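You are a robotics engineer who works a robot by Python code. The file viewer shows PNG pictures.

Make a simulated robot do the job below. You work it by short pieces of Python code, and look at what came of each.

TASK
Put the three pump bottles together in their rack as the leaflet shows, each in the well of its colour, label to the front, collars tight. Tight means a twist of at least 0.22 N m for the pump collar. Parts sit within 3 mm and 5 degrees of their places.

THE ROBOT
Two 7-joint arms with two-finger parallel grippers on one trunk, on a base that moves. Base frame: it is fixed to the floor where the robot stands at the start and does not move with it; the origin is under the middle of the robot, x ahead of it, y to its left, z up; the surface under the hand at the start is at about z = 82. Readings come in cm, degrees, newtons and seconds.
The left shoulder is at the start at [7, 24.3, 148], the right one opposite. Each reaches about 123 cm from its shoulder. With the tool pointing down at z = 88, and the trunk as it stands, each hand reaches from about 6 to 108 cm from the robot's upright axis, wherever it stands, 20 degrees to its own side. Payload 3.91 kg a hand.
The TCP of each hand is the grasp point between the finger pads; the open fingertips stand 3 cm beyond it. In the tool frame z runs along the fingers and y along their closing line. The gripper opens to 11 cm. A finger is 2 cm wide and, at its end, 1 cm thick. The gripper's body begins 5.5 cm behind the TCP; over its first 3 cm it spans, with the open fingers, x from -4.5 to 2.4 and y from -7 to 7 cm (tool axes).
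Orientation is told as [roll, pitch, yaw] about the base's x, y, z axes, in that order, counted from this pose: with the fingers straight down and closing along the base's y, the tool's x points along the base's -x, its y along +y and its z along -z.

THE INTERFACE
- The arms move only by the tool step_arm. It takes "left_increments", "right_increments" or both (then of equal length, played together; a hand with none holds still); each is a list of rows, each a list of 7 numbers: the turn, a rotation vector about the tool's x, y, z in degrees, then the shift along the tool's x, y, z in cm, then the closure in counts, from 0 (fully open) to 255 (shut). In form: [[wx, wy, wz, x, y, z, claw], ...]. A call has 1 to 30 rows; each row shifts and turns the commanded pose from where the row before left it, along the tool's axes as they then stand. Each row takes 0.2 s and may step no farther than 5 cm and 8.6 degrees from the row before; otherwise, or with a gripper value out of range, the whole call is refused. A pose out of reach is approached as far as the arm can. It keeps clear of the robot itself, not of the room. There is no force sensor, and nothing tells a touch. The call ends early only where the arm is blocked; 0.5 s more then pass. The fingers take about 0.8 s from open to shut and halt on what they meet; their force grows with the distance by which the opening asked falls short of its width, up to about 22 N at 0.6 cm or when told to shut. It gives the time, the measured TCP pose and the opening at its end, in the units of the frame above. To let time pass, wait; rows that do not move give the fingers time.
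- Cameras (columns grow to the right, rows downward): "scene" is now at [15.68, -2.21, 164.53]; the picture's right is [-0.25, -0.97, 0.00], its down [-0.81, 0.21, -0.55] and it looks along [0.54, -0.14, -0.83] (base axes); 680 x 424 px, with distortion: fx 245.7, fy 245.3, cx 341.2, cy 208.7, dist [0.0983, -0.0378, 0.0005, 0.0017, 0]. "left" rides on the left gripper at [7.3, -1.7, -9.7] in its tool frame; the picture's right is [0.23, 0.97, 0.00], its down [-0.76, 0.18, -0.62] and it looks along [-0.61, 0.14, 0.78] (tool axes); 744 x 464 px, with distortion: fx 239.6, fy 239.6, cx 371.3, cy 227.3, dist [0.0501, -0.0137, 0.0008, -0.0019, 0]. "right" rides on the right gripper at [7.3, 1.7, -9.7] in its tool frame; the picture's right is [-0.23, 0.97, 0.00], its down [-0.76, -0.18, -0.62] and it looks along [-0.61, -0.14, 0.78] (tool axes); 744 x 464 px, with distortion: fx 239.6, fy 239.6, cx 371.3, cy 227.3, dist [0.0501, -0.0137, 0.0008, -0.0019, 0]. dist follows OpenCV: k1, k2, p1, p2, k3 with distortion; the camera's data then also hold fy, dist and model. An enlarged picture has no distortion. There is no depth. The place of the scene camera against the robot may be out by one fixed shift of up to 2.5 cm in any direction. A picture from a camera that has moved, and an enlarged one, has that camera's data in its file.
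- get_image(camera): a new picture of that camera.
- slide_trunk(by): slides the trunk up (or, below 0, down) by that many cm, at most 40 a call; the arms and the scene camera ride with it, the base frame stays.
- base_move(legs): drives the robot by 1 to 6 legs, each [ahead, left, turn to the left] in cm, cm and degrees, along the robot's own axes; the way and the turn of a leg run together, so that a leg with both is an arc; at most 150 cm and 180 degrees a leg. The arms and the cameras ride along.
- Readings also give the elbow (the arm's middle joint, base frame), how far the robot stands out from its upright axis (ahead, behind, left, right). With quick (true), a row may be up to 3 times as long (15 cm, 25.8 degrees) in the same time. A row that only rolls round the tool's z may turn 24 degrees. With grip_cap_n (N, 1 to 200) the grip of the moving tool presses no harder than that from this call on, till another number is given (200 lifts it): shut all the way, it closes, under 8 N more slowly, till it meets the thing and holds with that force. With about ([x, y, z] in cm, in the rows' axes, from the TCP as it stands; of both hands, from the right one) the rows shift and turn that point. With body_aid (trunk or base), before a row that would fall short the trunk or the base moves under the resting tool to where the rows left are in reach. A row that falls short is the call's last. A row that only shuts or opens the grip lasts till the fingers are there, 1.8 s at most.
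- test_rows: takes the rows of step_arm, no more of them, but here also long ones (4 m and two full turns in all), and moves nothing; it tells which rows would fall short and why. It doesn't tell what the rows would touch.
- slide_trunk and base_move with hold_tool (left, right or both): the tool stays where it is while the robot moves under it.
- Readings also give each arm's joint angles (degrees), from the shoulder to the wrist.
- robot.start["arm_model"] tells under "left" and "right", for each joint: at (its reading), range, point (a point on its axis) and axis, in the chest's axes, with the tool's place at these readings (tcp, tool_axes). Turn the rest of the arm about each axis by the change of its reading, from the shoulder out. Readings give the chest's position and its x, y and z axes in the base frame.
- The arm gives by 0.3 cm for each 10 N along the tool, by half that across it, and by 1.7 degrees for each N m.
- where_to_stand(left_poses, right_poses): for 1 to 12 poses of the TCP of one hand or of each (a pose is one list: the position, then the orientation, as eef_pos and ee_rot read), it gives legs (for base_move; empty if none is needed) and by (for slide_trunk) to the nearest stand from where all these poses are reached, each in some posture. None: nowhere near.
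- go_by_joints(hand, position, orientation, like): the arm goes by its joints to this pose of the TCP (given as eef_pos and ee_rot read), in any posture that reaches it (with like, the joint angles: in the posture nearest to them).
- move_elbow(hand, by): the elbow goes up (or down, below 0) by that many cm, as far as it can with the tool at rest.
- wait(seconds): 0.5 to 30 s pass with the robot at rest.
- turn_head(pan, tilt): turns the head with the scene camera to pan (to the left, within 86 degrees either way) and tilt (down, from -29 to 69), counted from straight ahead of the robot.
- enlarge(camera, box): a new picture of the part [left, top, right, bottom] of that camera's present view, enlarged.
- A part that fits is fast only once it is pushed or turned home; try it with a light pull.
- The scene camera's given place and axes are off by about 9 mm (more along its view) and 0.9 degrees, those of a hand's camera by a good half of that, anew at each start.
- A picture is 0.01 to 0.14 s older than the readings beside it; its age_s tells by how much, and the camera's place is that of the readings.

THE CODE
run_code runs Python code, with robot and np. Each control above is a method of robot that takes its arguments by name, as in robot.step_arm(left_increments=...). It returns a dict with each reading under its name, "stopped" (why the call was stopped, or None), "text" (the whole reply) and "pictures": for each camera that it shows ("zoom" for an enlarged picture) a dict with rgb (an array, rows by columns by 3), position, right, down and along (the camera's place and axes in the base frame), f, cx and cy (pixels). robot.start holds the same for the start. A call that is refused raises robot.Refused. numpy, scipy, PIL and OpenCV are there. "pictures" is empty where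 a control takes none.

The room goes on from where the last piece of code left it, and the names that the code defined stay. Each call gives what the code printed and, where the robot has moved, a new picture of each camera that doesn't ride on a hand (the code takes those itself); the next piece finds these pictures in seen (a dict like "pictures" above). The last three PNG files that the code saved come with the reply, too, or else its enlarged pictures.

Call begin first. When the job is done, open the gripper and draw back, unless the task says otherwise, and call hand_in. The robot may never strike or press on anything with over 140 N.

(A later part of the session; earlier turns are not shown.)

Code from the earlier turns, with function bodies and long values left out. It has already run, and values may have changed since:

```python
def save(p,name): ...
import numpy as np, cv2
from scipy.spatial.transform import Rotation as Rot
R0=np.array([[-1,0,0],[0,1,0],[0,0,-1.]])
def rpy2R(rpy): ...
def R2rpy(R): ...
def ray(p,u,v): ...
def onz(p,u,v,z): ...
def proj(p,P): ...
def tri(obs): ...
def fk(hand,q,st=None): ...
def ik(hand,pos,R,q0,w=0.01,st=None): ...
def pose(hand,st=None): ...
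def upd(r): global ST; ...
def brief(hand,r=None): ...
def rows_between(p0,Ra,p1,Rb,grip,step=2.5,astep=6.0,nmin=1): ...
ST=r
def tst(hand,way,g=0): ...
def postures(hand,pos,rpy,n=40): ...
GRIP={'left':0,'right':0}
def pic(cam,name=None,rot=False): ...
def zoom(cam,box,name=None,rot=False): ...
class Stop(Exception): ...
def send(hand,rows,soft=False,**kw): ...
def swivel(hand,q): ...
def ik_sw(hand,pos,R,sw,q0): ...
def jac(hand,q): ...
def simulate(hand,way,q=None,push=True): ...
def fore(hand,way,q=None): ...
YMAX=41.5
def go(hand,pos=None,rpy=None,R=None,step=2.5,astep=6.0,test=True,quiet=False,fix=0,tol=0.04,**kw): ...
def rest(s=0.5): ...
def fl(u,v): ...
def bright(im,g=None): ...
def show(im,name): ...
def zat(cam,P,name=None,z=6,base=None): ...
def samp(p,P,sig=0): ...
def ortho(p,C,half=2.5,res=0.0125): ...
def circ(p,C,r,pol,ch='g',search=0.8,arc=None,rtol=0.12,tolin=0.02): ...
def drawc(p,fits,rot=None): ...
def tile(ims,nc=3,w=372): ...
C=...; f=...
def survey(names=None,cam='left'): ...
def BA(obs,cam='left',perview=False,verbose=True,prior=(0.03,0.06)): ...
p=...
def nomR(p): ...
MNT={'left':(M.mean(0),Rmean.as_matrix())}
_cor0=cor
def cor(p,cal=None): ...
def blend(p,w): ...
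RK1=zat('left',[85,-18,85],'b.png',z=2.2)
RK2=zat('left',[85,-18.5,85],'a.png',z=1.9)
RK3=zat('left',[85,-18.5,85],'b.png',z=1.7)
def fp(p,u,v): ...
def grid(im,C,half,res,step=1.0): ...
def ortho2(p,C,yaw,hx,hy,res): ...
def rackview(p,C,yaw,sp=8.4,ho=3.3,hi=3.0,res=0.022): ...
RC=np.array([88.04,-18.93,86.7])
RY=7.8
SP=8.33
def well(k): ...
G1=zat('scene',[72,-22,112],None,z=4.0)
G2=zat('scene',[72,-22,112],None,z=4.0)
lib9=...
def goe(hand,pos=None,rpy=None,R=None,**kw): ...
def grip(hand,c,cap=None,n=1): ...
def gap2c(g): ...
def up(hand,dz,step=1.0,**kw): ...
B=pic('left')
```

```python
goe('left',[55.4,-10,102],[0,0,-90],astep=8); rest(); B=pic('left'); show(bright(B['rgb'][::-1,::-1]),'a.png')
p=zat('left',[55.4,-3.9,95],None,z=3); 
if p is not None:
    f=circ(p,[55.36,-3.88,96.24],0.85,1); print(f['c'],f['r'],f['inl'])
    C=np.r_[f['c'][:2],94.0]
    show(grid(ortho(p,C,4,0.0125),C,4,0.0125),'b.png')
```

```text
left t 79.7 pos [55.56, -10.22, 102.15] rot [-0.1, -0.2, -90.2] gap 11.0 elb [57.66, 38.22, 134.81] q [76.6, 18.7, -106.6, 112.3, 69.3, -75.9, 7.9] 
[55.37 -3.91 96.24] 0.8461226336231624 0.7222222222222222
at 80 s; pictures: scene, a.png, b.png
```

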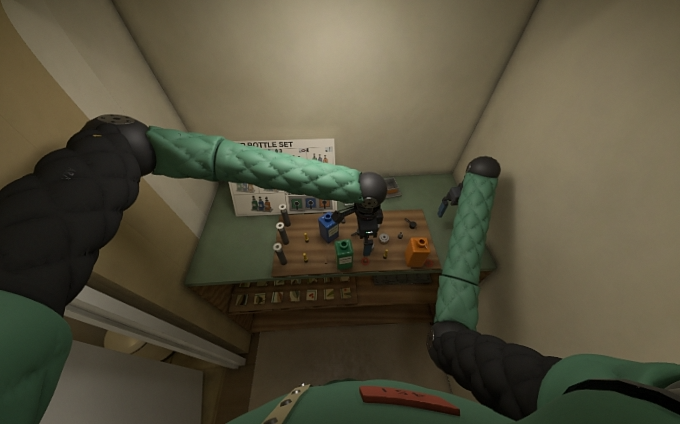

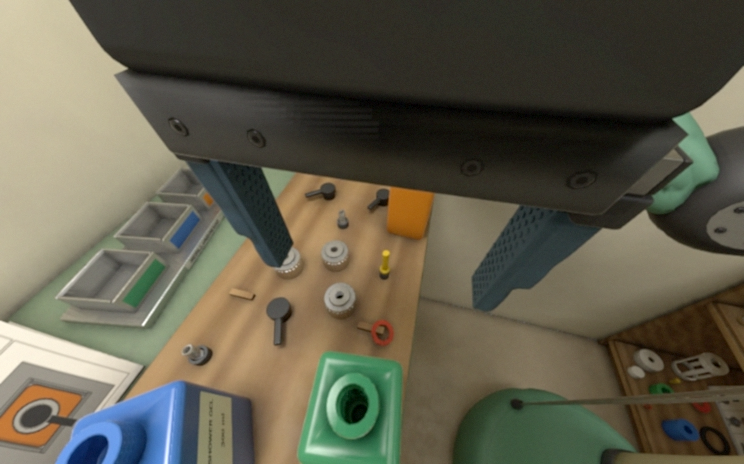

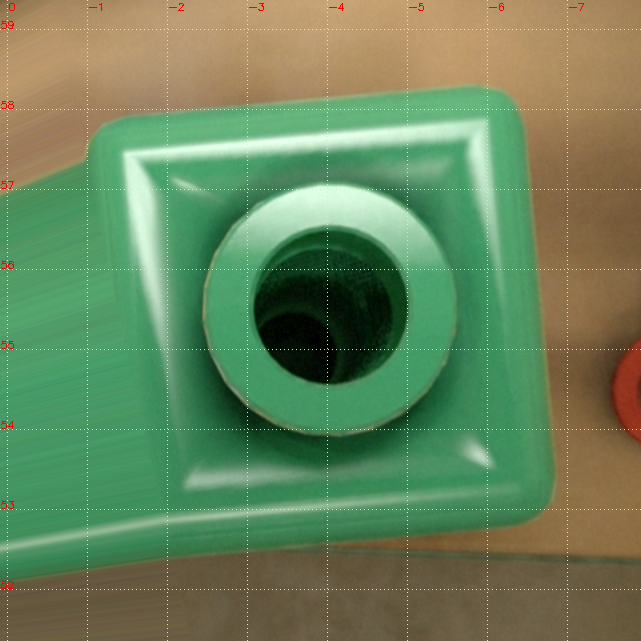

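```python
for pos in [(55.4,-10,102),(55.4,-3.9,94),(55.4,-3.9,101),(66.8,0.6,94),(66.8,0.6,101),(56,9,90),(57,17.6,96)]:
    q=ST['left_joint angles']; print('L',pos)
    for sw in [-120,-105,-90,-75,-60,-50,-40,-30]:
        q=ik_sw('left',np.array(pos,float),rpy2R([0,0,-85]),sw,q); print('   ',sw,fk('left',q)[2][3],q)
```

```text
L (55.4, -10, 102)
    -120 [ 60.53  29.26 151.64] [  96.05    8.55 -128.42  110.65   81.73  -52.77   17.78]
    -105 [ 59.53  34.9  142.74] [  85.87   14.99 -117.14  110.65   75.35  -65.27   14.82]
    -90 [ 56.75  38.53 133.2 ] [  74.27   19.22 -104.51  110.65   68.78  -77.41   10.68]
    -75 [ 52.39  39.9  123.65] [ 61.77  20.83 -91.01 110.65  61.51 -89.     5.29]
    -60 [ 46.74  38.9  114.76] [ 49.19  19.63 -77.44 110.65  53.08 -99.74  -1.61]
    -50 [ 42.45  36.96 109.49] [  41.21   17.32  -68.79  110.65   46.55 -106.25   -7.25]
    -40 [ 37.89  34.06 104.95] [  33.78   13.94  -60.66  110.65   39.12 -112.04  -13.85]
    -30 [ 33.19  30.28 101.26] [  27.01    9.62  -53.16  110.65   30.67 -116.91  -21.52]
L (55.4, -3.9, 94)
    -120 [ 60.01  33.58 145.87] [  90.15   12.96 -132.72  109.36   73.27  -50.07   17.42]
    -105 [ 57.55  39.61 137.66] [  80.31   20.01 -120.6   109.36   68.04  -62.02   12.37]
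    -90 [ 53.45  43.55 128.84] [  68.66   24.75 -106.82  109.36   62.17  -73.51    6.62]
    -75 [ 47.99  45.1  120.02] [ 55.77  26.67 -91.89 109.36  55.39 -84.35  -0.06]
    -60 [ 41.54  44.18 111.81] [ 42.73  25.51 -76.81 109.36  47.42 -94.25  -7.95]
    -50 [ 36.9   42.22 106.95] [  34.54   23.08  -67.23  109.36   41.29 -100.16  -14.03]
    -40 [ 32.16  39.23 102.75] [  27.05   19.48  -58.31  109.36   34.42 -105.35  -20.86]
    -30 [27.46 35.32 99.34] [  20.38   14.89  -50.13  109.36   26.76 -109.65  -28.48]
L (55.4, -3.9, 101)
    -120 [ 59.68  35.1  151.09] [  95.65   14.73 -130.3   114.17   77.82  -52.4    16.57]
    -105 [ 57.86  40.93 142.14] [  85.12   21.56 -118.13  114.17   72.4   -64.98   12.66]
    -90 [ 54.39  44.55 132.53] [  72.79   25.95 -104.27  114.17   66.5   -77.18    7.84]
    -75 [ 49.52  45.72 122.92] [ 59.33  27.39 -89.33 114.17  59.76 -88.8    1.92]
    -60 [ 43.56  44.36 113.97] [ 45.92  25.67 -74.45 114.17  51.75 -99.58  -5.42]
    -50 [ 39.19  42.08 108.67] [  37.61   22.88  -65.13  114.17   45.47 -106.09  -11.3 ]
    -40 [ 34.66  38.79 104.09] [  30.06   18.93  -56.53  114.17   38.28 -111.9   -18.14]
    -30 [ 30.1   34.57 100.38] [  23.37   14.02  -48.72  114.17   30.05 -116.78  -26.02]
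L (66.8, 0.6, 94)
    -120 [ 59.01  37.98 145.38] [  89.48   17.84 -130.26   98.64   82.22  -50.15   -1.24]
    -105 [ 56.39  42.96 137.56] [  79.71   23.87 -116.48   98.64   74.52  -61.69   -4.1 ]
    -90 [ 52.59  45.79 129.16] [  68.23   27.41 -101.21   98.64   66.85  -72.8    -8.32]
    -75 [ 47.88  46.28 120.77] [ 55.9   28.02 -85.17  98.64  58.68 -83.28 -13.82]
    -60 [ 42.57  44.4  112.95] [ 43.95  25.61 -69.47  98.64  49.61 -92.83 -20.71]
    -50 [ 38.88  41.88 108.32] [ 36.74  22.48 -59.68  98.63  42.87 -98.5  -26.17]
    -40 [ 35.19  38.43 104.32] [  30.36   18.3   -50.61   98.63   35.49 -103.47  -32.37]
    -30 [ 31.63  34.16 101.08] [  24.87   13.27  -42.26   98.63   27.43 -107.57  -39.32]
L (66.8, 0.6, 101)
    -120 [ 58.61  39.49 150.44] [  94.97   19.58 -128.8   103.32   85.88  -52.75   -1.54]
    -105 [ 56.56  44.41 141.95] [  84.57   25.57 -114.92  103.32   78.13  -64.8    -3.52]
    -90 [ 53.34  47.07 132.84] [ 72.42  28.92 -99.47 103.32  70.51 -76.53  -7.01]
    -75 [ 49.16  47.3  123.74] [ 59.48  29.19 -83.29 103.32  62.4  -87.69 -11.91]
    -60 [ 44.32  45.07 115.25] [ 47.11  26.34 -67.64 103.32  53.3  -98.01 -18.39]
    -50 [ 40.89  42.29 110.23] [  39.73   22.89  -57.99  103.32   46.42 -104.22  -23.72]
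    -40 [ 37.4   38.57 105.89] [  33.24   18.4   -49.13  103.32   38.75 -109.72  -29.97]
    -30 [ 33.98  34.03 102.37] [  27.7    13.07  -41.05  103.32   30.2  -114.32  -37.19]
L (56, 9, 90)
    -120 [ 56.01  45.93 142.8 ] [  86.69   26.56 -134.8   111.52   65.75  -49.18   10.28]
    -105 [ 51.52  51.57 134.96] [  75.75   33.84 -120.15  111.52   61.94  -60.7     3.38]
    -90 [ 45.82  54.76 126.55] [  62.02   38.24 -102.92  111.52   57.02  -71.76   -3.73]
    -75 [ 39.31  55.3  118.14] [ 46.78  38.99 -84.25 111.52  50.97 -82.15 -11.46]
    -60 [ 32.44  53.14 110.31] [ 32.24  35.93 -66.26 111.52  43.65 -91.59 -20.16]
    -50 [ 27.88  50.27 105.67] [ 23.87  32.05 -55.5  111.52  37.96 -97.19 -26.65]
    -40 [ 23.5   46.35 101.66] [  16.79   27.01  -45.94  111.52   31.58 -102.07  -33.77]
    -30 [19.44 41.51 98.41] [  11.     21.07  -37.5   111.52   24.5  -106.09  -41.55]
L (57, 17.6, 96)
    -120 [ 50.97  55.34 147.34] [  92.18   38.02 -134.83  117.23   68.47  -51.22    1.12]
    -105 [ 45.98  60.24 138.79] [  78.85   45.31 -117.34  117.23   64.78  -63.38   -5.11]
    -90 [ 40.22  62.44 129.62] [ 61.49  48.88 -95.99 117.23  60.04 -75.12 -11.66]
    -75 [ 34.1   61.77 120.45] [ 43.01  47.74 -73.56 117.23  54.15 -86.25 -18.94]
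    -60 [ 28.02  58.29 111.9 ] [ 27.38  42.25 -53.88 117.23  46.87 -96.48 -27.34]
    -50 [ 24.2   54.52 106.84] [  19.41   36.79  -43.08  117.23   41.09 -102.61  -33.78]
    -40 [ 20.71  49.71 102.47] [  13.27   30.36  -33.97  117.23   34.47 -108.02  -41.01]
    -30 [17.64 44.01 98.93] [   8.66   23.24  -26.18  117.23   26.96 -112.54  -49.1 ]
at 80 s; pictures: none, as the robot has not moved
```

```python
upd(robot.move_elbow(hand='left',by=-27)); brief('left'); print(swivel('left',ST['left_joint angles']),ST['stands out'])
grip('left',gap2c(8.5))
goe('left',[55.37,-7,97],[0,0,-85])
goe('left',[55.37,-3.9,94],[0,0,-85],step=1.5,fix=2); rest(); print(ST['stands out'])
B=pic('left'); show(bright(B['rgb'][::-1,::-1]),'a.png')
```

```text
left t 82.5 pos [55.52, -10.18, 102.19] rot [0.0, -0.3, -90.3] gap 11.0 elb [41.64, 36.71, 108.27] q [39.5, 16.8, -67.2, 112.3, 44.8, -108.1, -12.7] 
-47.779961388574186 [74.4, 27.0, 44.7, 54.2]
left t 84.1 pos [55.39, -6.9, 96.92] rot [-0.1, 0.1, -85.1] gap 8.5 elb [40.13, 40.63, 108.44] q [38.4, 21.2, -70.0, 111.3, 43.7, -102.3, -9.1] 
  elbow lowered by -7.5 [31.39, 34.47, 100.86]
left t 87.4 pos [55.4, -3.83, 93.96] rot [0.1, 0.1, -85.0] gap 8.5 elb [32.7, 40.32, 103.08] q [27.7, 20.4, -59.8, 111.2, 34.8, -105.3, -19.0] 
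[74.4, 27.0, 48.8, 54.2]
at 88 s; pictures: scene, a.png
```

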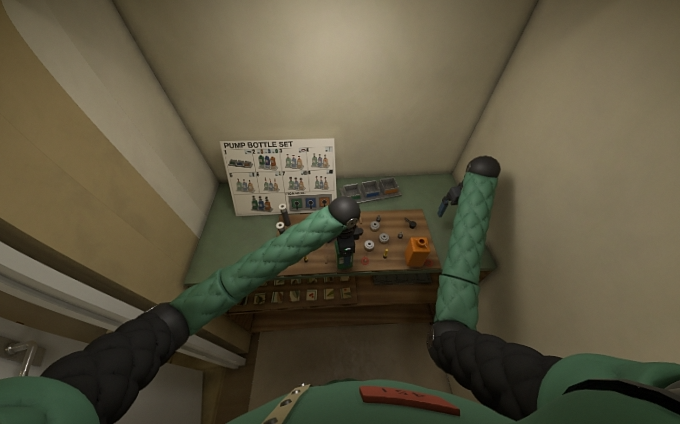

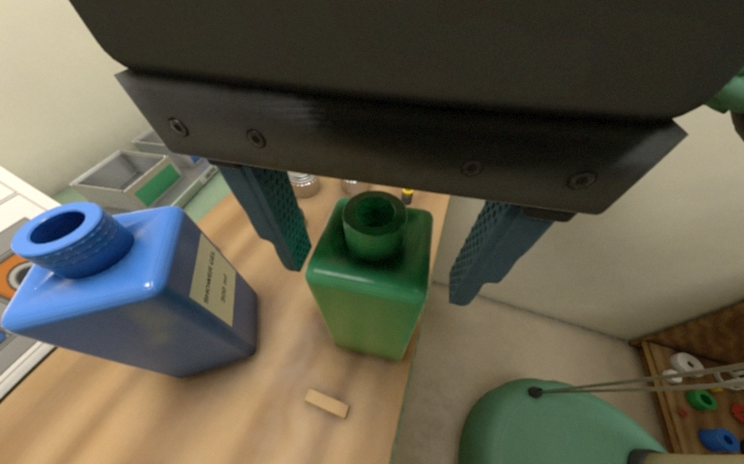

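```python
lib10=r'''
def tf(p):
    """picture in the upright tool frame (origin TCP, x away from camera, z up along -tool z)"""
    t,Rm_=MNT[p['cam']];q=dict(p);q.pop('cor',None);q['position']=R0@t;q['right'],q['down'],q['along']=(R0@Rm_).T;q['bl']=True
    return _cor0(q)
def u2w(U,hand='left',st=None):
    p,R=pose(hand,st);return p+R@R0@np.array(U)
def w2u(P,hand='left',st=None):
    p,R=pose(hand,st);return R0@R.T@(np.array(P)-p)
def zu(U,name=None,z=6,cam='left'):
    p=zat(cam,u2w(U,cam),name,z); return p
def mark(im,p,P,col=(255,0,255),r=1):
    H,W=im.shape[:2]
    for u,v in proj(p,P):
        if abs(u)<9000 and abs(v)<9000: cv2.circle(im,(int(round(u)),int(round(v))),r,col,-1)
    return im
def sq(c,yaw,h,z,n=15):
    a=np.radians(yaw);ex=np.array([np.cos(a),np.sin(a)]);ey=np.array([-ex[1],ex[0]]);t=np.linspace(-h,h,n)
    P=[np.r_[np.array(c[:2])+x*ex+y*ey,z] for s in t for x,y in[(s,h),(s,-h),(h,s),(-h,s)]];return np.array(P)
def ring(c,r,n=36):
    a=np.linspace(0,2*np.pi,n,endpoint=False);return np.array(c)+r*np.stack([np.cos(a),np.sin(a),0*a],1)
'''
open('lib10.py','w').write(lib10); exec(lib10)
print(grip('left',255,cap=200)); rest(); brief('left')
goe('left',[55.4,-4.3,95.5],[0,0,-85],step=0.8); rest()
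p=zu([0,0,2.2],None,z=4); f=circ(tf(p),[0,0,2.25],0.85,1,search=0.6); print(f['c'],f['r'],f['inl'])
p2=zu([0,0,-4],None,z=2.2); im=bright(p2['rgb']).copy(); T=tf(p2)
mark(im,T,sq([0,0],0,2.75,83-94)); mark(im,T,sq([0,0],0,2.75,0)); mark(im,T,ring(f['c'],f['r']))
show(im[::-1,::-1],'a.png')
```

```text
5.55
left t 89.8 pos [55.44, -3.81, 93.92] rot [-0.4, -0.3, -85.0] gap 5.55 elb [32.69, 40.31, 103.01] q [27.6, 20.4, -59.5, 111.0, 35.4, -105.2, -19.1] 
left t 90.7 pos [55.48, -4.44, 95.55] rot [0.3, 0.1, -85.0] gap 5.55 elb [33.42, 39.43, 103.09] q [28.5, 19.7, -59.5, 111.9, 35.4, -107.1, -18.3] 
[0.32 0.27 2.25] 0.9908480939121274 0.16666666666666666
at 91 s; pictures: scene, a.png
```

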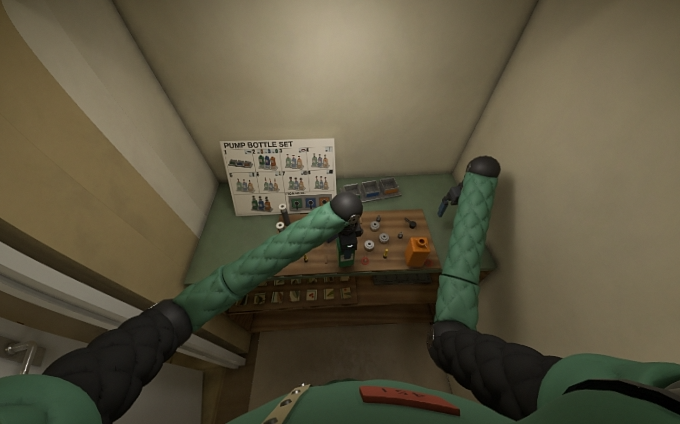

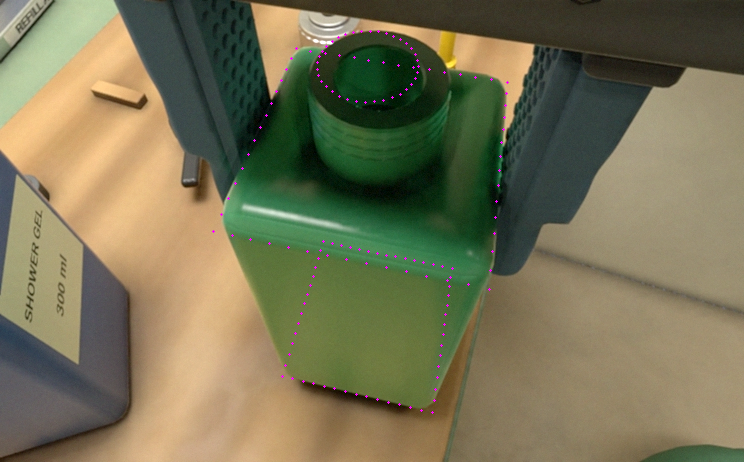

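```python
goe('left',[56,-9,101.5],[0,0,-85],step=1.5)
goe('left',[68,-14,101.5],[0,0,-82.2])
w=well(1)
goe('left',[w[0],w[1]-1,101.5],[0,0,-82.2])
goe('left',[w[0],w[1],98.6],[0,0,-82.2],step=1,fix=2); rest(); brief('left')
p2=zu([0,0,-9],None,z=3); im=bright(p2['rgb']).copy(); T=tf(p2)
mark(im,T,sq([0,0],0,2.775,-10.95)); mark(im,cor(p2),sq(w,RY,3.25,86.7),(255,255,0))
show(im[::-1,::-1],'a.png')
zat('scene',[87,-11,95],'b.png',z=5)
```

```text
left t 92.8 pos [55.9, -9.03, 101.54] rot [0.3, 0.2, -85.0] gap 5.55 elb [44.7, 39.47, 112.31] q [45.4, 19.9, -73.6, 112.4, 49.8, -103.1, -3.5] 
left t 94.4 pos [67.92, -13.97, 101.45] rot [-0.3, 0.0, -82.1] gap 5.55 elb [49.35, 32.78, 114.54] q [50.3, 12.6, -70.9, 94.9, 51.5, -99.7, -10.1] 
left t 96.4 pos [87.05, -11.45, 101.35] rot [-0.2, 0.0, -82.2] gap 5.55 elb [53.98, 27.4, 120.82] q [58.6, 7.0, -67.8, 67.9, 54.4, -92.5, -28.5] 
left t 98.5 pos [87.05, -10.84, 98.67] rot [-0.5, 0.1, -82.3] gap 5.55 elb [53.6, 27.26, 120.19] q [57.9, 6.9, -69.0, 66.0, 54.4, -90.3, -29.4] 
left t 99.0 pos [86.99, -10.77, 98.6] rot [-0.5, 0.1, -82.3] gap 5.55 elb [53.52, 27.21, 120.16] q [57.8, 7.0, -69.0, 66.1, 54.3, -90.3, -29.4]
at 99 s; pictures: scene, a.png, b.png
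```

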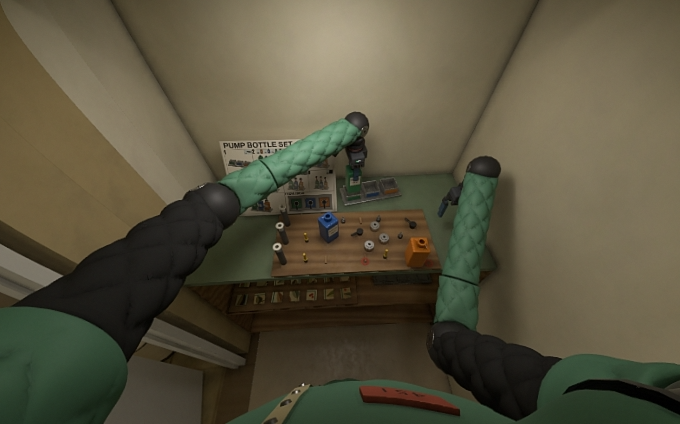

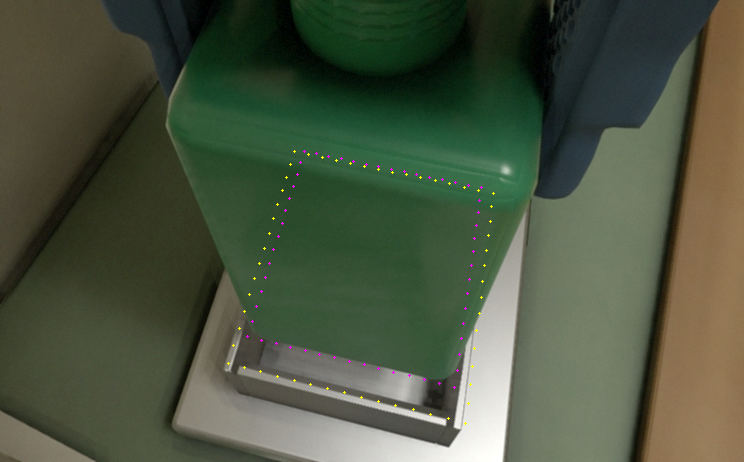

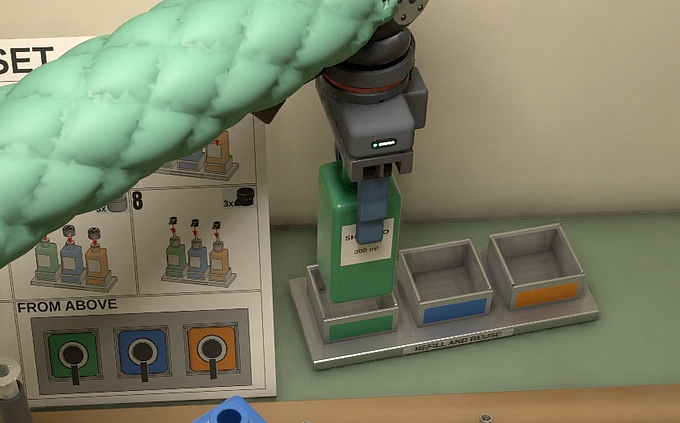

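```python
def nudge(hand,dp=(0,0,0),dw=(0,0,0),n=1,hold=1,**kw):
    """relative move of the commanded pose, base axes; dw rotation vector in base axes (deg)"""
    p,R=pose(hand)
    rows=rows_between(p,R,p+np.array(dp,float),Rot.from_rotvec(np.radians(dw)).as_matrix()@R,GRIP[hand],4,8,nmin=n)+[[0,0,0,0,0,0,GRIP[hand]]]*hold
    return send(hand,rows,**kw)
def level(hand,yaw,tilt=(0,0)):
    p,R=pose(hand); return np.degrees(Rot.from_matrix(rpy2R([tilt[0],tilt[1],yaw])@R.T).as_rotvec())
dw=level('left',-82.2); print(dw)
nudge('left',[0.02,0.26,-0.3],dw); brief('left'); rest(); brief('left')
p2=zu([-2,0,-11],None,z=4); T=tf(p2); zr=86.75-pose('left')[0][2]
C=[0,0,zr]; a=grid(ortho(T,C,4,0.0125),C,4,0.0125); C=[0,0,-10.95]; b=grid(ortho(T,C,4,0.0125),C,4,0.0125)
show(np.hstack([a,b]),'a.png')
```

```text
[-0.03 -0.51  0.1 ]
left t 99.5 pos [87.05, -10.52, 98.54] rot [0.1, 0.0, -82.3] gap 5.55 elb [53.28, 27.72, 120.27] q [57.7, 7.3, -69.1, 66.3, 54.0, -89.9, -29.3] 
left t 100.0 pos [87.05, -10.56, 98.55] rot [0.1, 0.0, -82.3] gap 5.55 elb [53.28, 27.72, 120.27] q [57.7, 7.2, -69.1, 66.3, 54.0, -89.9, -29.3]
at 100 s; pictures: scene, a.png
```

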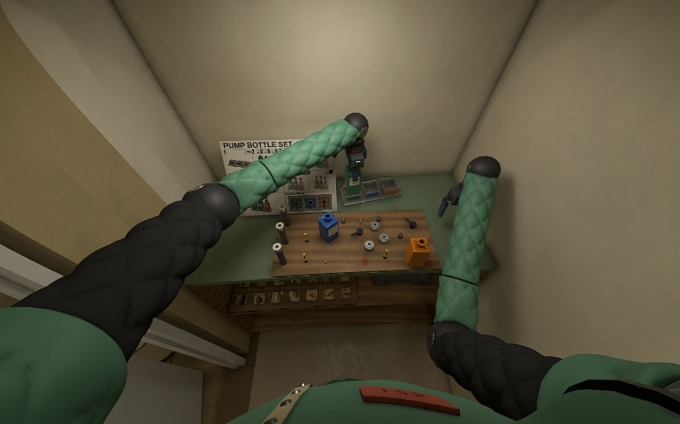

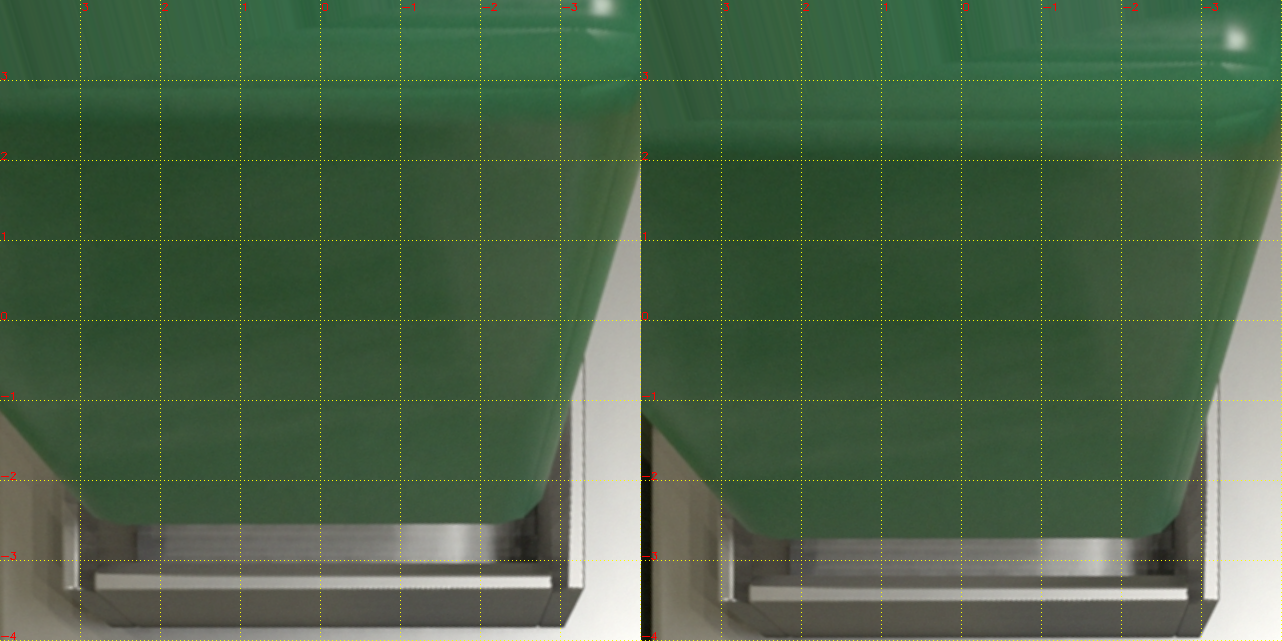

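```python
def descend(hand,steps,lim=0.25,rowstep=0.5):
    z0=pose(hand)[0][2];tot=0
    for d in steps:
        nudge(hand,[0,0,-d],n=int(np.ceil(d/rowstep)),hold=2);tot+=d
        p,_=pose(hand);lag=p[2]-(z0-tot)
        print('  cmd z %.2f'%(z0-tot),p,ST[hand+'_ee_rot'],'lag %.2f'%lag,ST[hand+'_finger_gap'])
        if lag>lim: return True
    return False
nudge('left',[-0.02,0.1,0])
descend('left',[1.2,1.2,1.2,0.4,0.3,0.3,0.3])
rest(); p2=zu([0,0,-4],'a.png',z=2.2); zat('scene',[87,-11,92],'b.png',z=5)
```

```text
cmd z 97.14 [ 87.01 -10.65  97.09] [0.1, 0.0, -82.3] lag -0.05 5.55
  cmd z 95.94 [ 87.03 -10.51  95.94] [0.1, 0.0, -82.3] lag 0.00 5.55
  cmd z 94.74 [ 87.03 -10.56  94.74] [0.1, -0.1, -82.3] lag -0.00 5.55
  cmd z 94.34 [ 86.88 -10.57  94.38] [0.2, -0.1, -82.3] lag 0.04 5.55
  cmd z 94.04 [ 86.92 -10.59  94.36] [0.1, -0.1, -82.1] lag 0.32 5.55
at 106 s; pictures: scene, a.png, b.png
```

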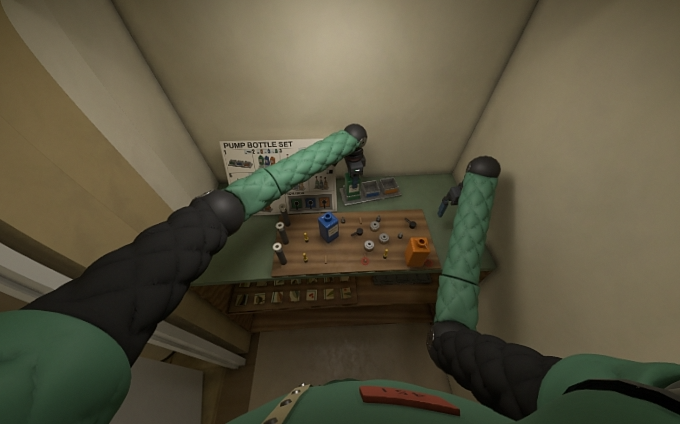

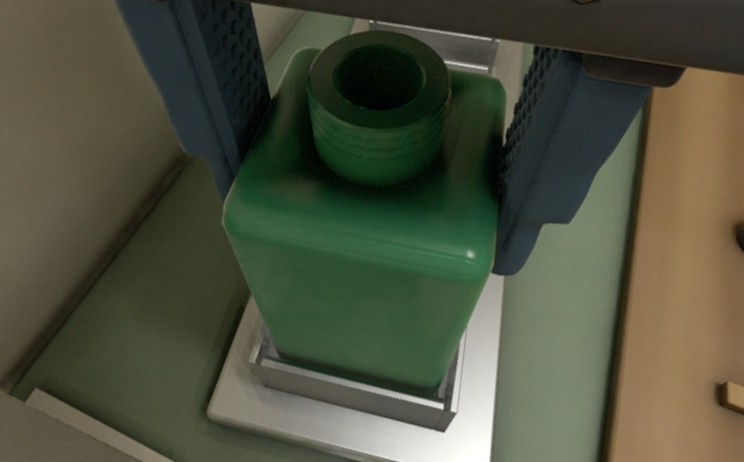

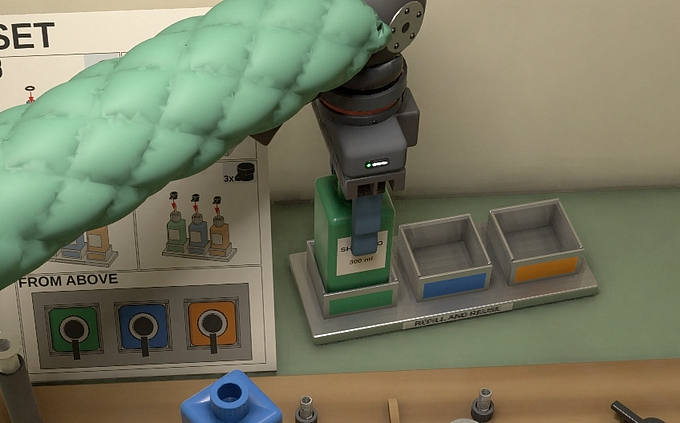

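```python
nudge('left',[0,0,0.3]); grip('left',gap2c(8.0)); up('left',8.5,step=1.5); rest()
p=zat('left',[86.9,-10.7,96.65],None,z=4); f=circ(p,[86.9,-10.7,96.65],0.85,1); print('green neck',f['c'],f['r'],f['inl']); show(drawc(p,[(f['c'],f['r'])]),'c.png')
goe('left',[76,-12,103],[0,0,-70])
goe('left',[68,-5,102],[0,0,-50]); rest(); B=pic('left'); show(bright(B['rgb'][::-1,::-1]),'a.png')
p=zat('left',[66.8,0.6,95],None,z=2.7)
f=circ(p,[66.82,0.64,96.24],0.85,1); print(f['c'],f['r'],f['inl'])
C=np.r_[f['c'][:2],94.0]
show(grid(ortho(p,C,4.2,0.0125),C,4.2,0.0125),'b.png')
```

```text
left t 108.7 pos [86.88, -10.68, 102.73] rot [0.3, 0.0, -82.0] gap 7.94 elb [54.2, 28.42, 121.66] q [59.3, 8.1, -68.1, 69.9, 55.0, -93.2, -27.4] 
green neck [ 87.05 -10.56  96.65] 0.8419491031385503 0.9666666666666667
left t 110.6 pos [76.02, -11.73, 103.2] rot [-0.1, -0.1, -70.1] gap 7.94 elb [50.92, 31.9, 116.97] q [53.4, 11.8, -67.4, 86.6, 52.6, -99.0, -5.7] 
left t 112.0 pos [67.96, -5.14, 101.86] rot [0.0, -0.3, -50.0] gap 7.94 elb [45.24, 38.97, 112.02] q [45.2, 19.4, -63.9, 101.4, 48.9, -102.9, 16.9] 
[66.85  0.68 96.24] 0.8416701001085061 0.7444444444444445
at 112 s; pictures: scene, c.png, a.png, b.png
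```

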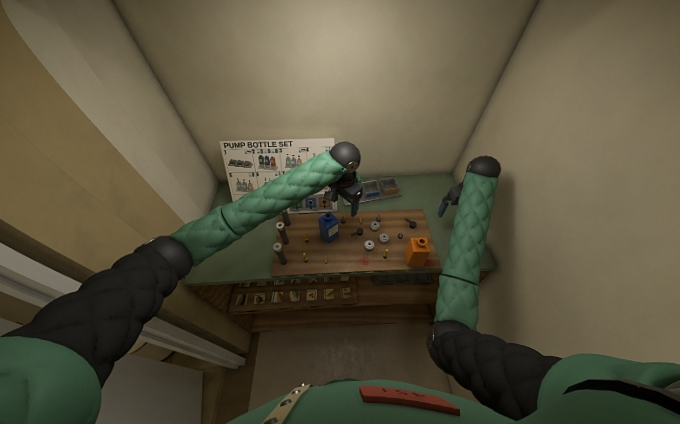

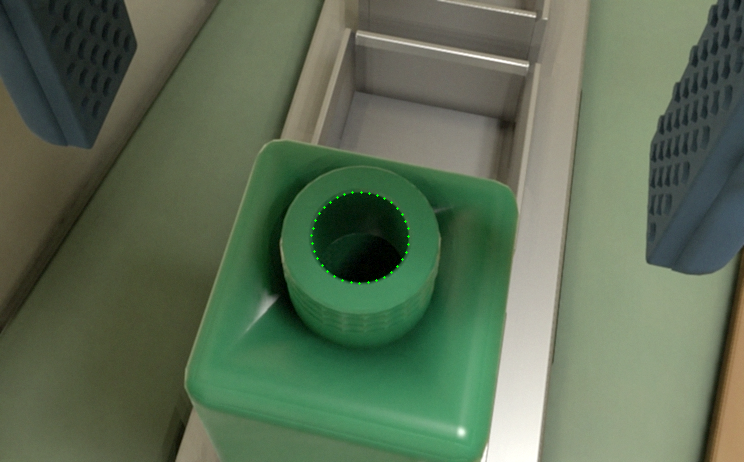

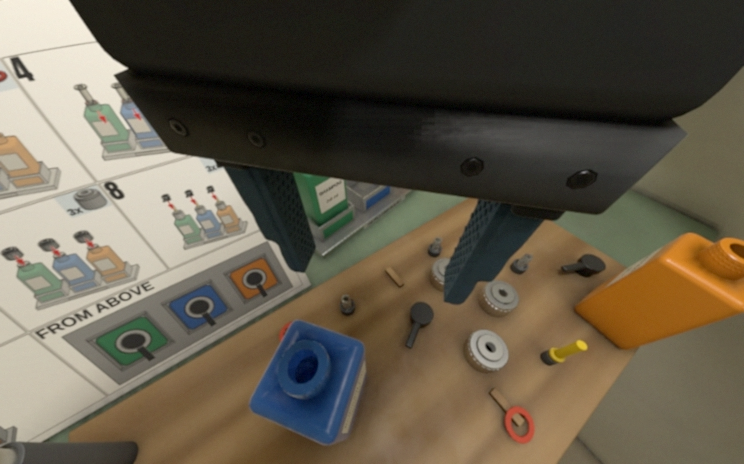

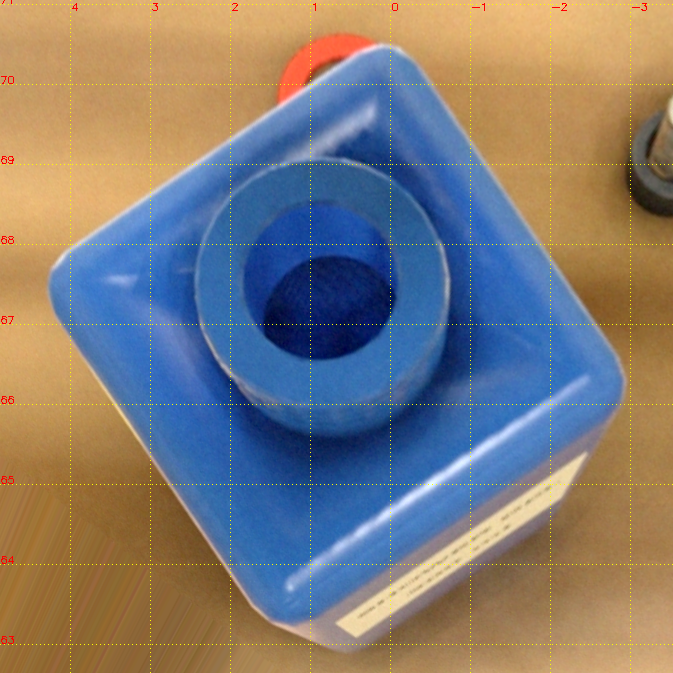

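```python
RC=np.array([88.12,-18.83,86.75])
goe('left',[67.5,-2.5,99.5],[0,0,-55.4])
goe('left',[66.84,0.66,94],[0,0,-55.4],step=1.5,fix=2); rest(); print(ST['stands out'])
p=zu([0,0,2.2],None,z=2.2); im=bright(p['rgb']).copy(); mark(im,tf(p),sq([0,0],0,2.75,0)); mark(im,tf(p),ring([0,0,2.25],0.85)); show(im[::-1,::-1],'a.png')
```

```text
elbow lowered by -2.8 [42.97, 37.21, 109.56]
left t 114.2 pos [67.73, -2.43, 99.6] rot [0.1, 0.1, -55.2] gap 7.94 elb [43.24, 41.0, 111.14] q [42.4, 21.4, -62.4, 101.8, 47.1, -102.1, 9.3] 
  elbow lowered by -7.4 [36.51, 33.88, 103.18]
left t 117.9 pos [67.05, 0.43, 93.92] rot [0.0, -0.1, -55.3] gap 7.94 elb [35.89, 39.62, 104.53] q [31.1, 19.5, -52.3, 100.5, 36.7, -103.2, -0.4] 
[74.4, 27.0, 48.5, 54.2]
at 118 s; pictures: scene, a.png
```

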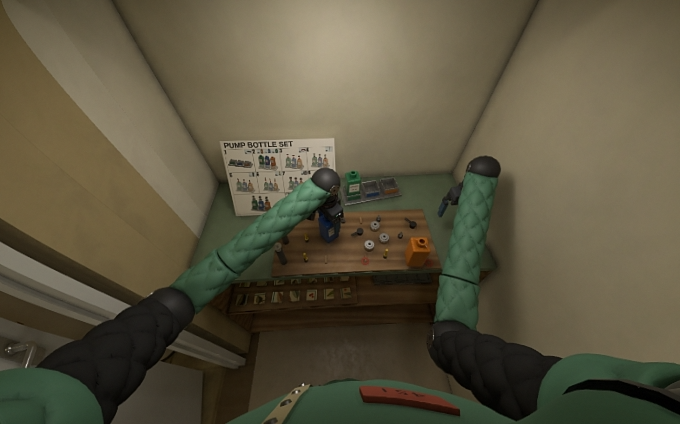

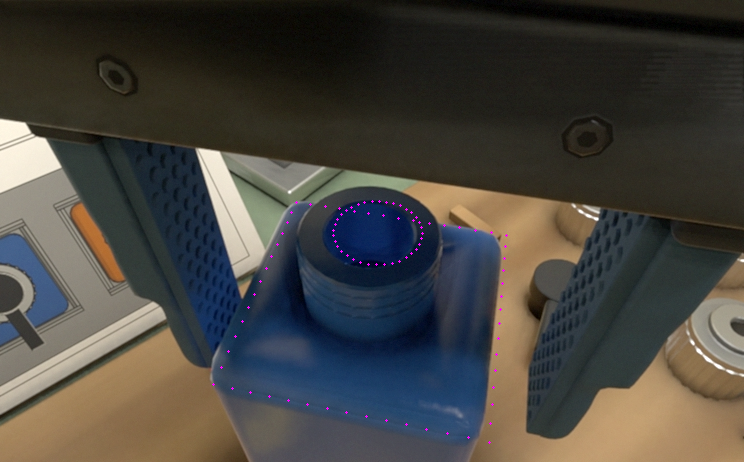

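```python
lib11=r'''
def settle(hand,pos,rpy=None,R=None,it=4,tol=0.07,atol=0.25,verbose=False,gain=0.8):
    Rb=R if R is not None else rpy2R(rpy);pos=np.array(pos,float)
    for i in range(it+1):
        rest();p,Ra=pose(hand);e=pos-p;w=np.degrees(Rot.from_matrix(Rb@Ra.T).as_rotvec())
        if verbose: print('   err',e,w)
        if (np.abs(e).max()<tol and np.abs(w).max()<atol) or i==it: break
        nudge(hand,gain*e*(np.abs(e)>tol/2),gain*w*(np.abs(w)>atol/2),hold=0)
    return e,w
'''
open('lib11.py','w').write(lib11); exec(lib11)
settle('left',[66.84,0.66,94],[0,0,-55.4],verbose=True)
print(grip('left',255)); rest(); brief('left')
goe('left',[66.84,0.3,95.5],[0,0,-55.4],step=0.8); rest()
p2=zu([0,0,-4],None,z=2.2); im=bright(p2['rgb']).copy(); T=tf(p2)
mark(im,T,sq([0,0],0,2.775,82.8-93.8)); mark(im,T,ring([0,0,2.25],0.85)); show(im[::-1,::-1],'a.png')
```

```text
err [-0.2   0.21  0.09] [ 0.08  0.06 -0.1 ]
   err [ 0.1  -0.04 -0.01] [ 0.14 -0.03 -0.2 ]
   err [ 0.1  -0.03 -0.05] [ 0.14 -0.03 -0.2 ]
   err [ 0.08  0.16 -0.01] [ 0.14 -0.03 -0.2 ]
   err [-0.11 -0.04  0.1 ] [-0.44 -0.06  0.3 ]
5.55
left t 124.7 pos [66.98, 0.7, 93.86] rot [0.2, 0.6, -55.6] gap 5.55 elb [35.81, 39.57, 104.79] q [31.5, 19.6, -52.6, 100.4, 36.8, -103.8, -0.8] 
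left t 125.7 pos [66.78, 0.38, 95.54] rot [-0.2, -0.3, -55.2] gap 5.55 elb [36.33, 39.77, 104.79] q [31.6, 19.5, -51.8, 101.8, 37.4, -104.6, 0.1]
at 126 s; pictures: scene, a.png
```

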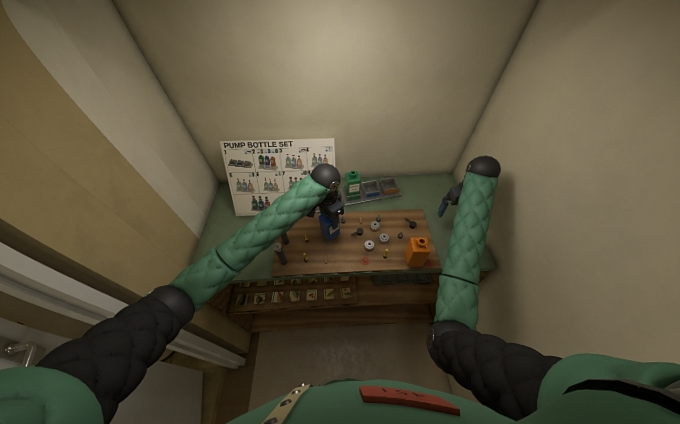

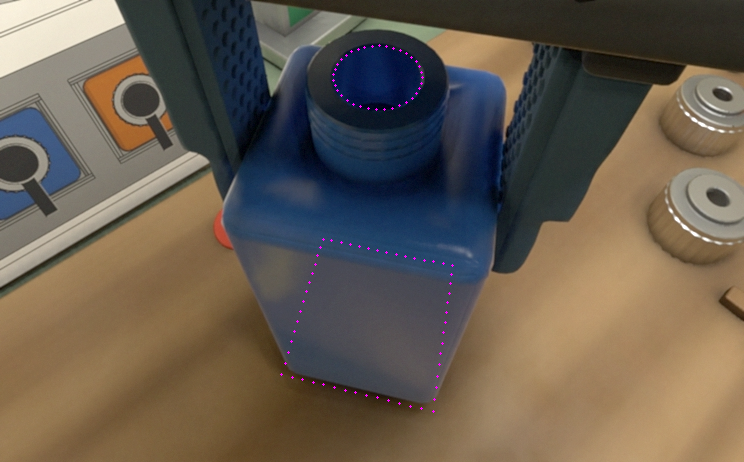

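```python
goe('left',[67,-4,101.5],[0,0,-55.4],step=1.5)
goe('left',[74,-18,101.5],[0,0,-82.2])
w=well(0)
goe('left',[w[0],w[1],101.5],[0,0,-82.2])
goe('left',[w[0],w[1]+0.15,98.5],[0,0,-82.2],step=1); print(settle('left',[w[0],w[1]+0.15,98.5],[0,0,-82.2],it=2))
def footcheck():
    p2=zu([-2,0,-11],None,z=4); T=tf(p2); zr=86.75-pose('left')[0][2]
    C=[0,0,zr]; a=grid(ortho(T,C,4,0.0125),C,4,0.0125); C=[0,0,-10.95]; b=grid(ortho(T,C,4,0.0125),C,4,0.0125)
    show(np.hstack([a,b]),'a.png'); brief('left')
footcheck(); zat('scene',[88,-19,92],'b.png',z=5)
```

```text
left t 127.7 pos [66.89, -4.1, 101.67] rot [0.1, -0.1, -55.4] gap 5.55 elb [43.25, 39.6, 110.59] q [42.1, 19.7, -60.9, 103.2, 46.7, -104.9, 10.0] 
left t 129.5 pos [73.78, -17.94, 101.46] rot [-0.4, -0.1, -82.5] gap 5.55 elb [50.24, 26.72, 115.39] q [51.3, 6.1, -67.6, 83.7, 49.2, -99.2, -16.3] 
left t 131.9 pos [88.28, -19.12, 101.56] rot [0.4, 0.4, -82.0] gap 5.55 elb [53.79, 18.86, 121.89] q [59.4, -2.0, -66.0, 57.8, 50.3, -91.8, -29.7] 
left t 133.6 pos [88.18, -18.56, 98.57] rot [0.3, -0.1, -82.0] gap 5.55 elb [53.21, 19.09, 120.78] q [57.9, -2.0, -66.2, 56.3, 49.7, -89.4, -30.8] 
(array([ 0.01, -0.1 ,  0.19]), array([ 0.07,  0.21, -0.2 ]))
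left t 136.2 pos [88.11, -18.58, 98.31] rot [0.2, -0.1, -82.0] gap 5.55 elb [53.26, 18.49, 120.7] q [57.9, -2.2, -66.2, 56.0, 49.6, -89.5, -30.8]
at 136 s; pictures: scene, a.png, b.png
```

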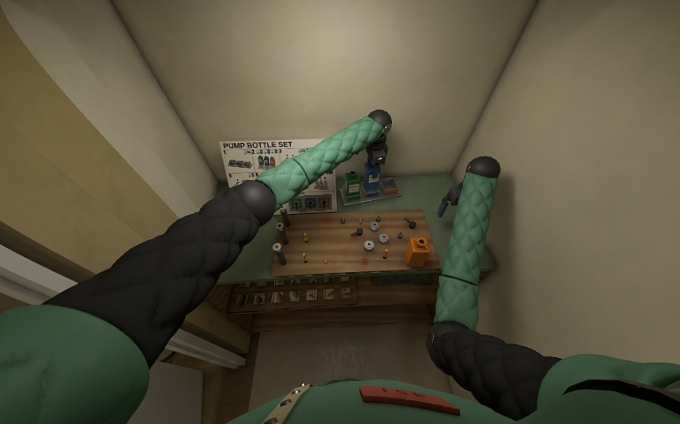

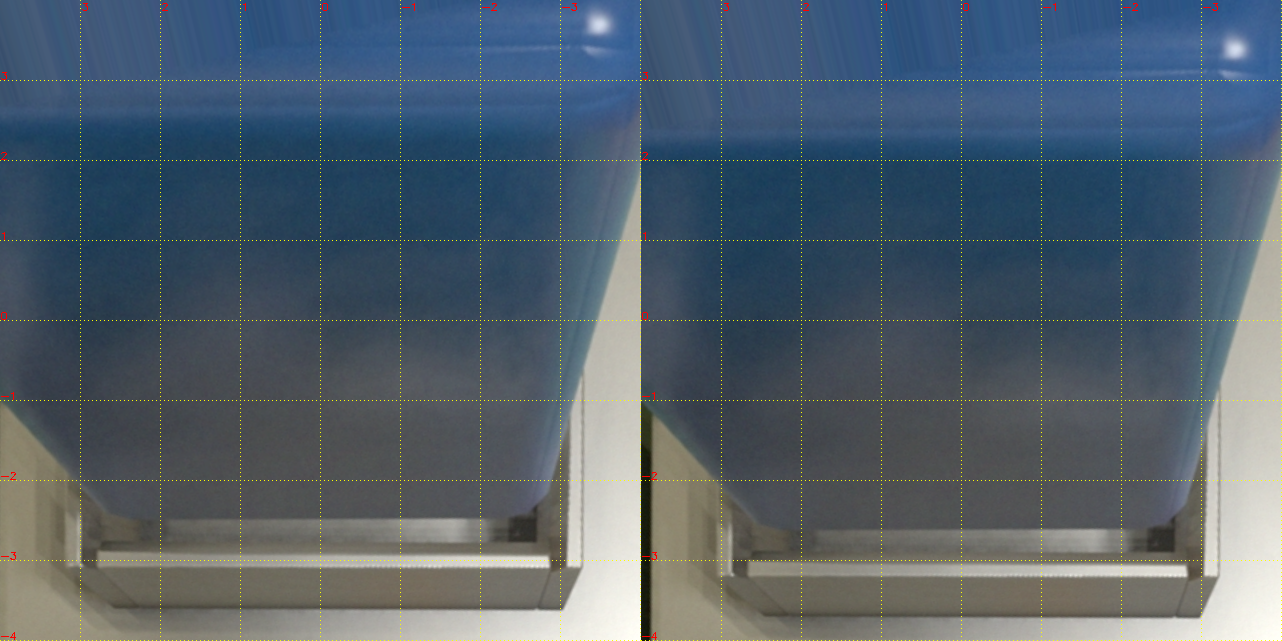

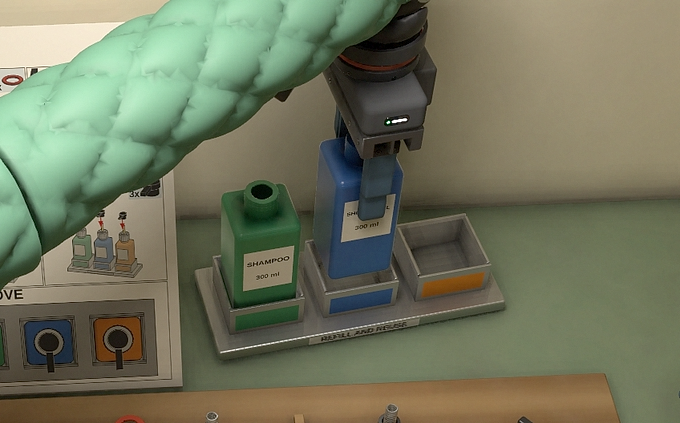

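```python
c=descend('left',[1.2,1.2,1.1,0.3,0.3,0.3,0.3])
assert c and pose('left')[0][2]<94.6
nudge('left',[0,0,0.3]); grip('left',gap2c(8.0)); up('left',8.5,step=1.5); rest()
w=well(0)
p=zat('left',[w[0],w[1],96.65],None,z=4); f=circ(p,[w[0],w[1],96.65],0.85,1); print('blue neck',f['c'],f['r'],f['inl']); show(drawc(p,[(f['c'],f['r'])]),'c.png')
goe('left',[70,-22,103],[0,0,-85])
goe('left',[54.5,-26,103],[0,0,-90]); rest(); B=pic('left'); show(bright(B['rgb'][::-1,::-1]),'a.png')
p=zat('left',[54,-28.8,95],None,z=2.7)
f=circ(p,[54.02,-28.83,96.24],0.85,1); print(f['c'],f['r'],f['inl'])
C=np.r_[f['c'][:2],94.0]
show(grid(ortho(p,C,4.2,0.0125),C,4.2,0.0125),'b.png')
```

```text
cmd z 97.11 [ 88.22 -18.63  97.27] [0.1, -0.1, -82.0] lag 0.16 5.55
  cmd z 95.91 [ 88.15 -18.68  95.92] [0.2, -0.4, -82.2] lag 0.01 5.55
  cmd z 94.81 [ 88.26 -18.79  94.83] [0.3, -0.6, -82.1] lag 0.02 5.55
  cmd z 94.51 [ 88.13 -18.69  94.68] [0.3, -0.6, -82.2] lag 0.17 5.55
  cmd z 94.21 [ 88.14 -18.64  94.53] [0.3, -0.6, -82.2] lag 0.32 5.55
left t 144.0 pos [88.19, -18.58, 103.18] rot [0.2, -0.2, -82.4] gap 7.94 elb [54.46, 20.09, 122.02] q [59.7, -1.1, -65.3, 59.9, 51.0, -93.1, -29.4] 
blue neck [ 88.19 -18.92  96.65] 0.8447014492942967 0.9888888888888889
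left t 146.5 pos [69.78, -21.99, 103.07] rot [0.1, 0.1, -84.8] gap 7.94 elb [50.05, 24.05, 115.05] q [51.2, 3.5, -69.1, 86.2, 48.8, -101.3, -13.8] 
left t 148.4 pos [54.55, -25.98, 102.82] rot [-0.5, 0.0, -89.9] gap 7.94 elb [48.15, 22.98, 112.54] q [48.6, 2.7, -77.3, 99.4, 49.5, -103.8, -3.1] 
[ 53.93 -28.76  96.24] 0.8390042732366086 0.9
at 149 s; pictures: scene, c.png, a.png, b.png
```

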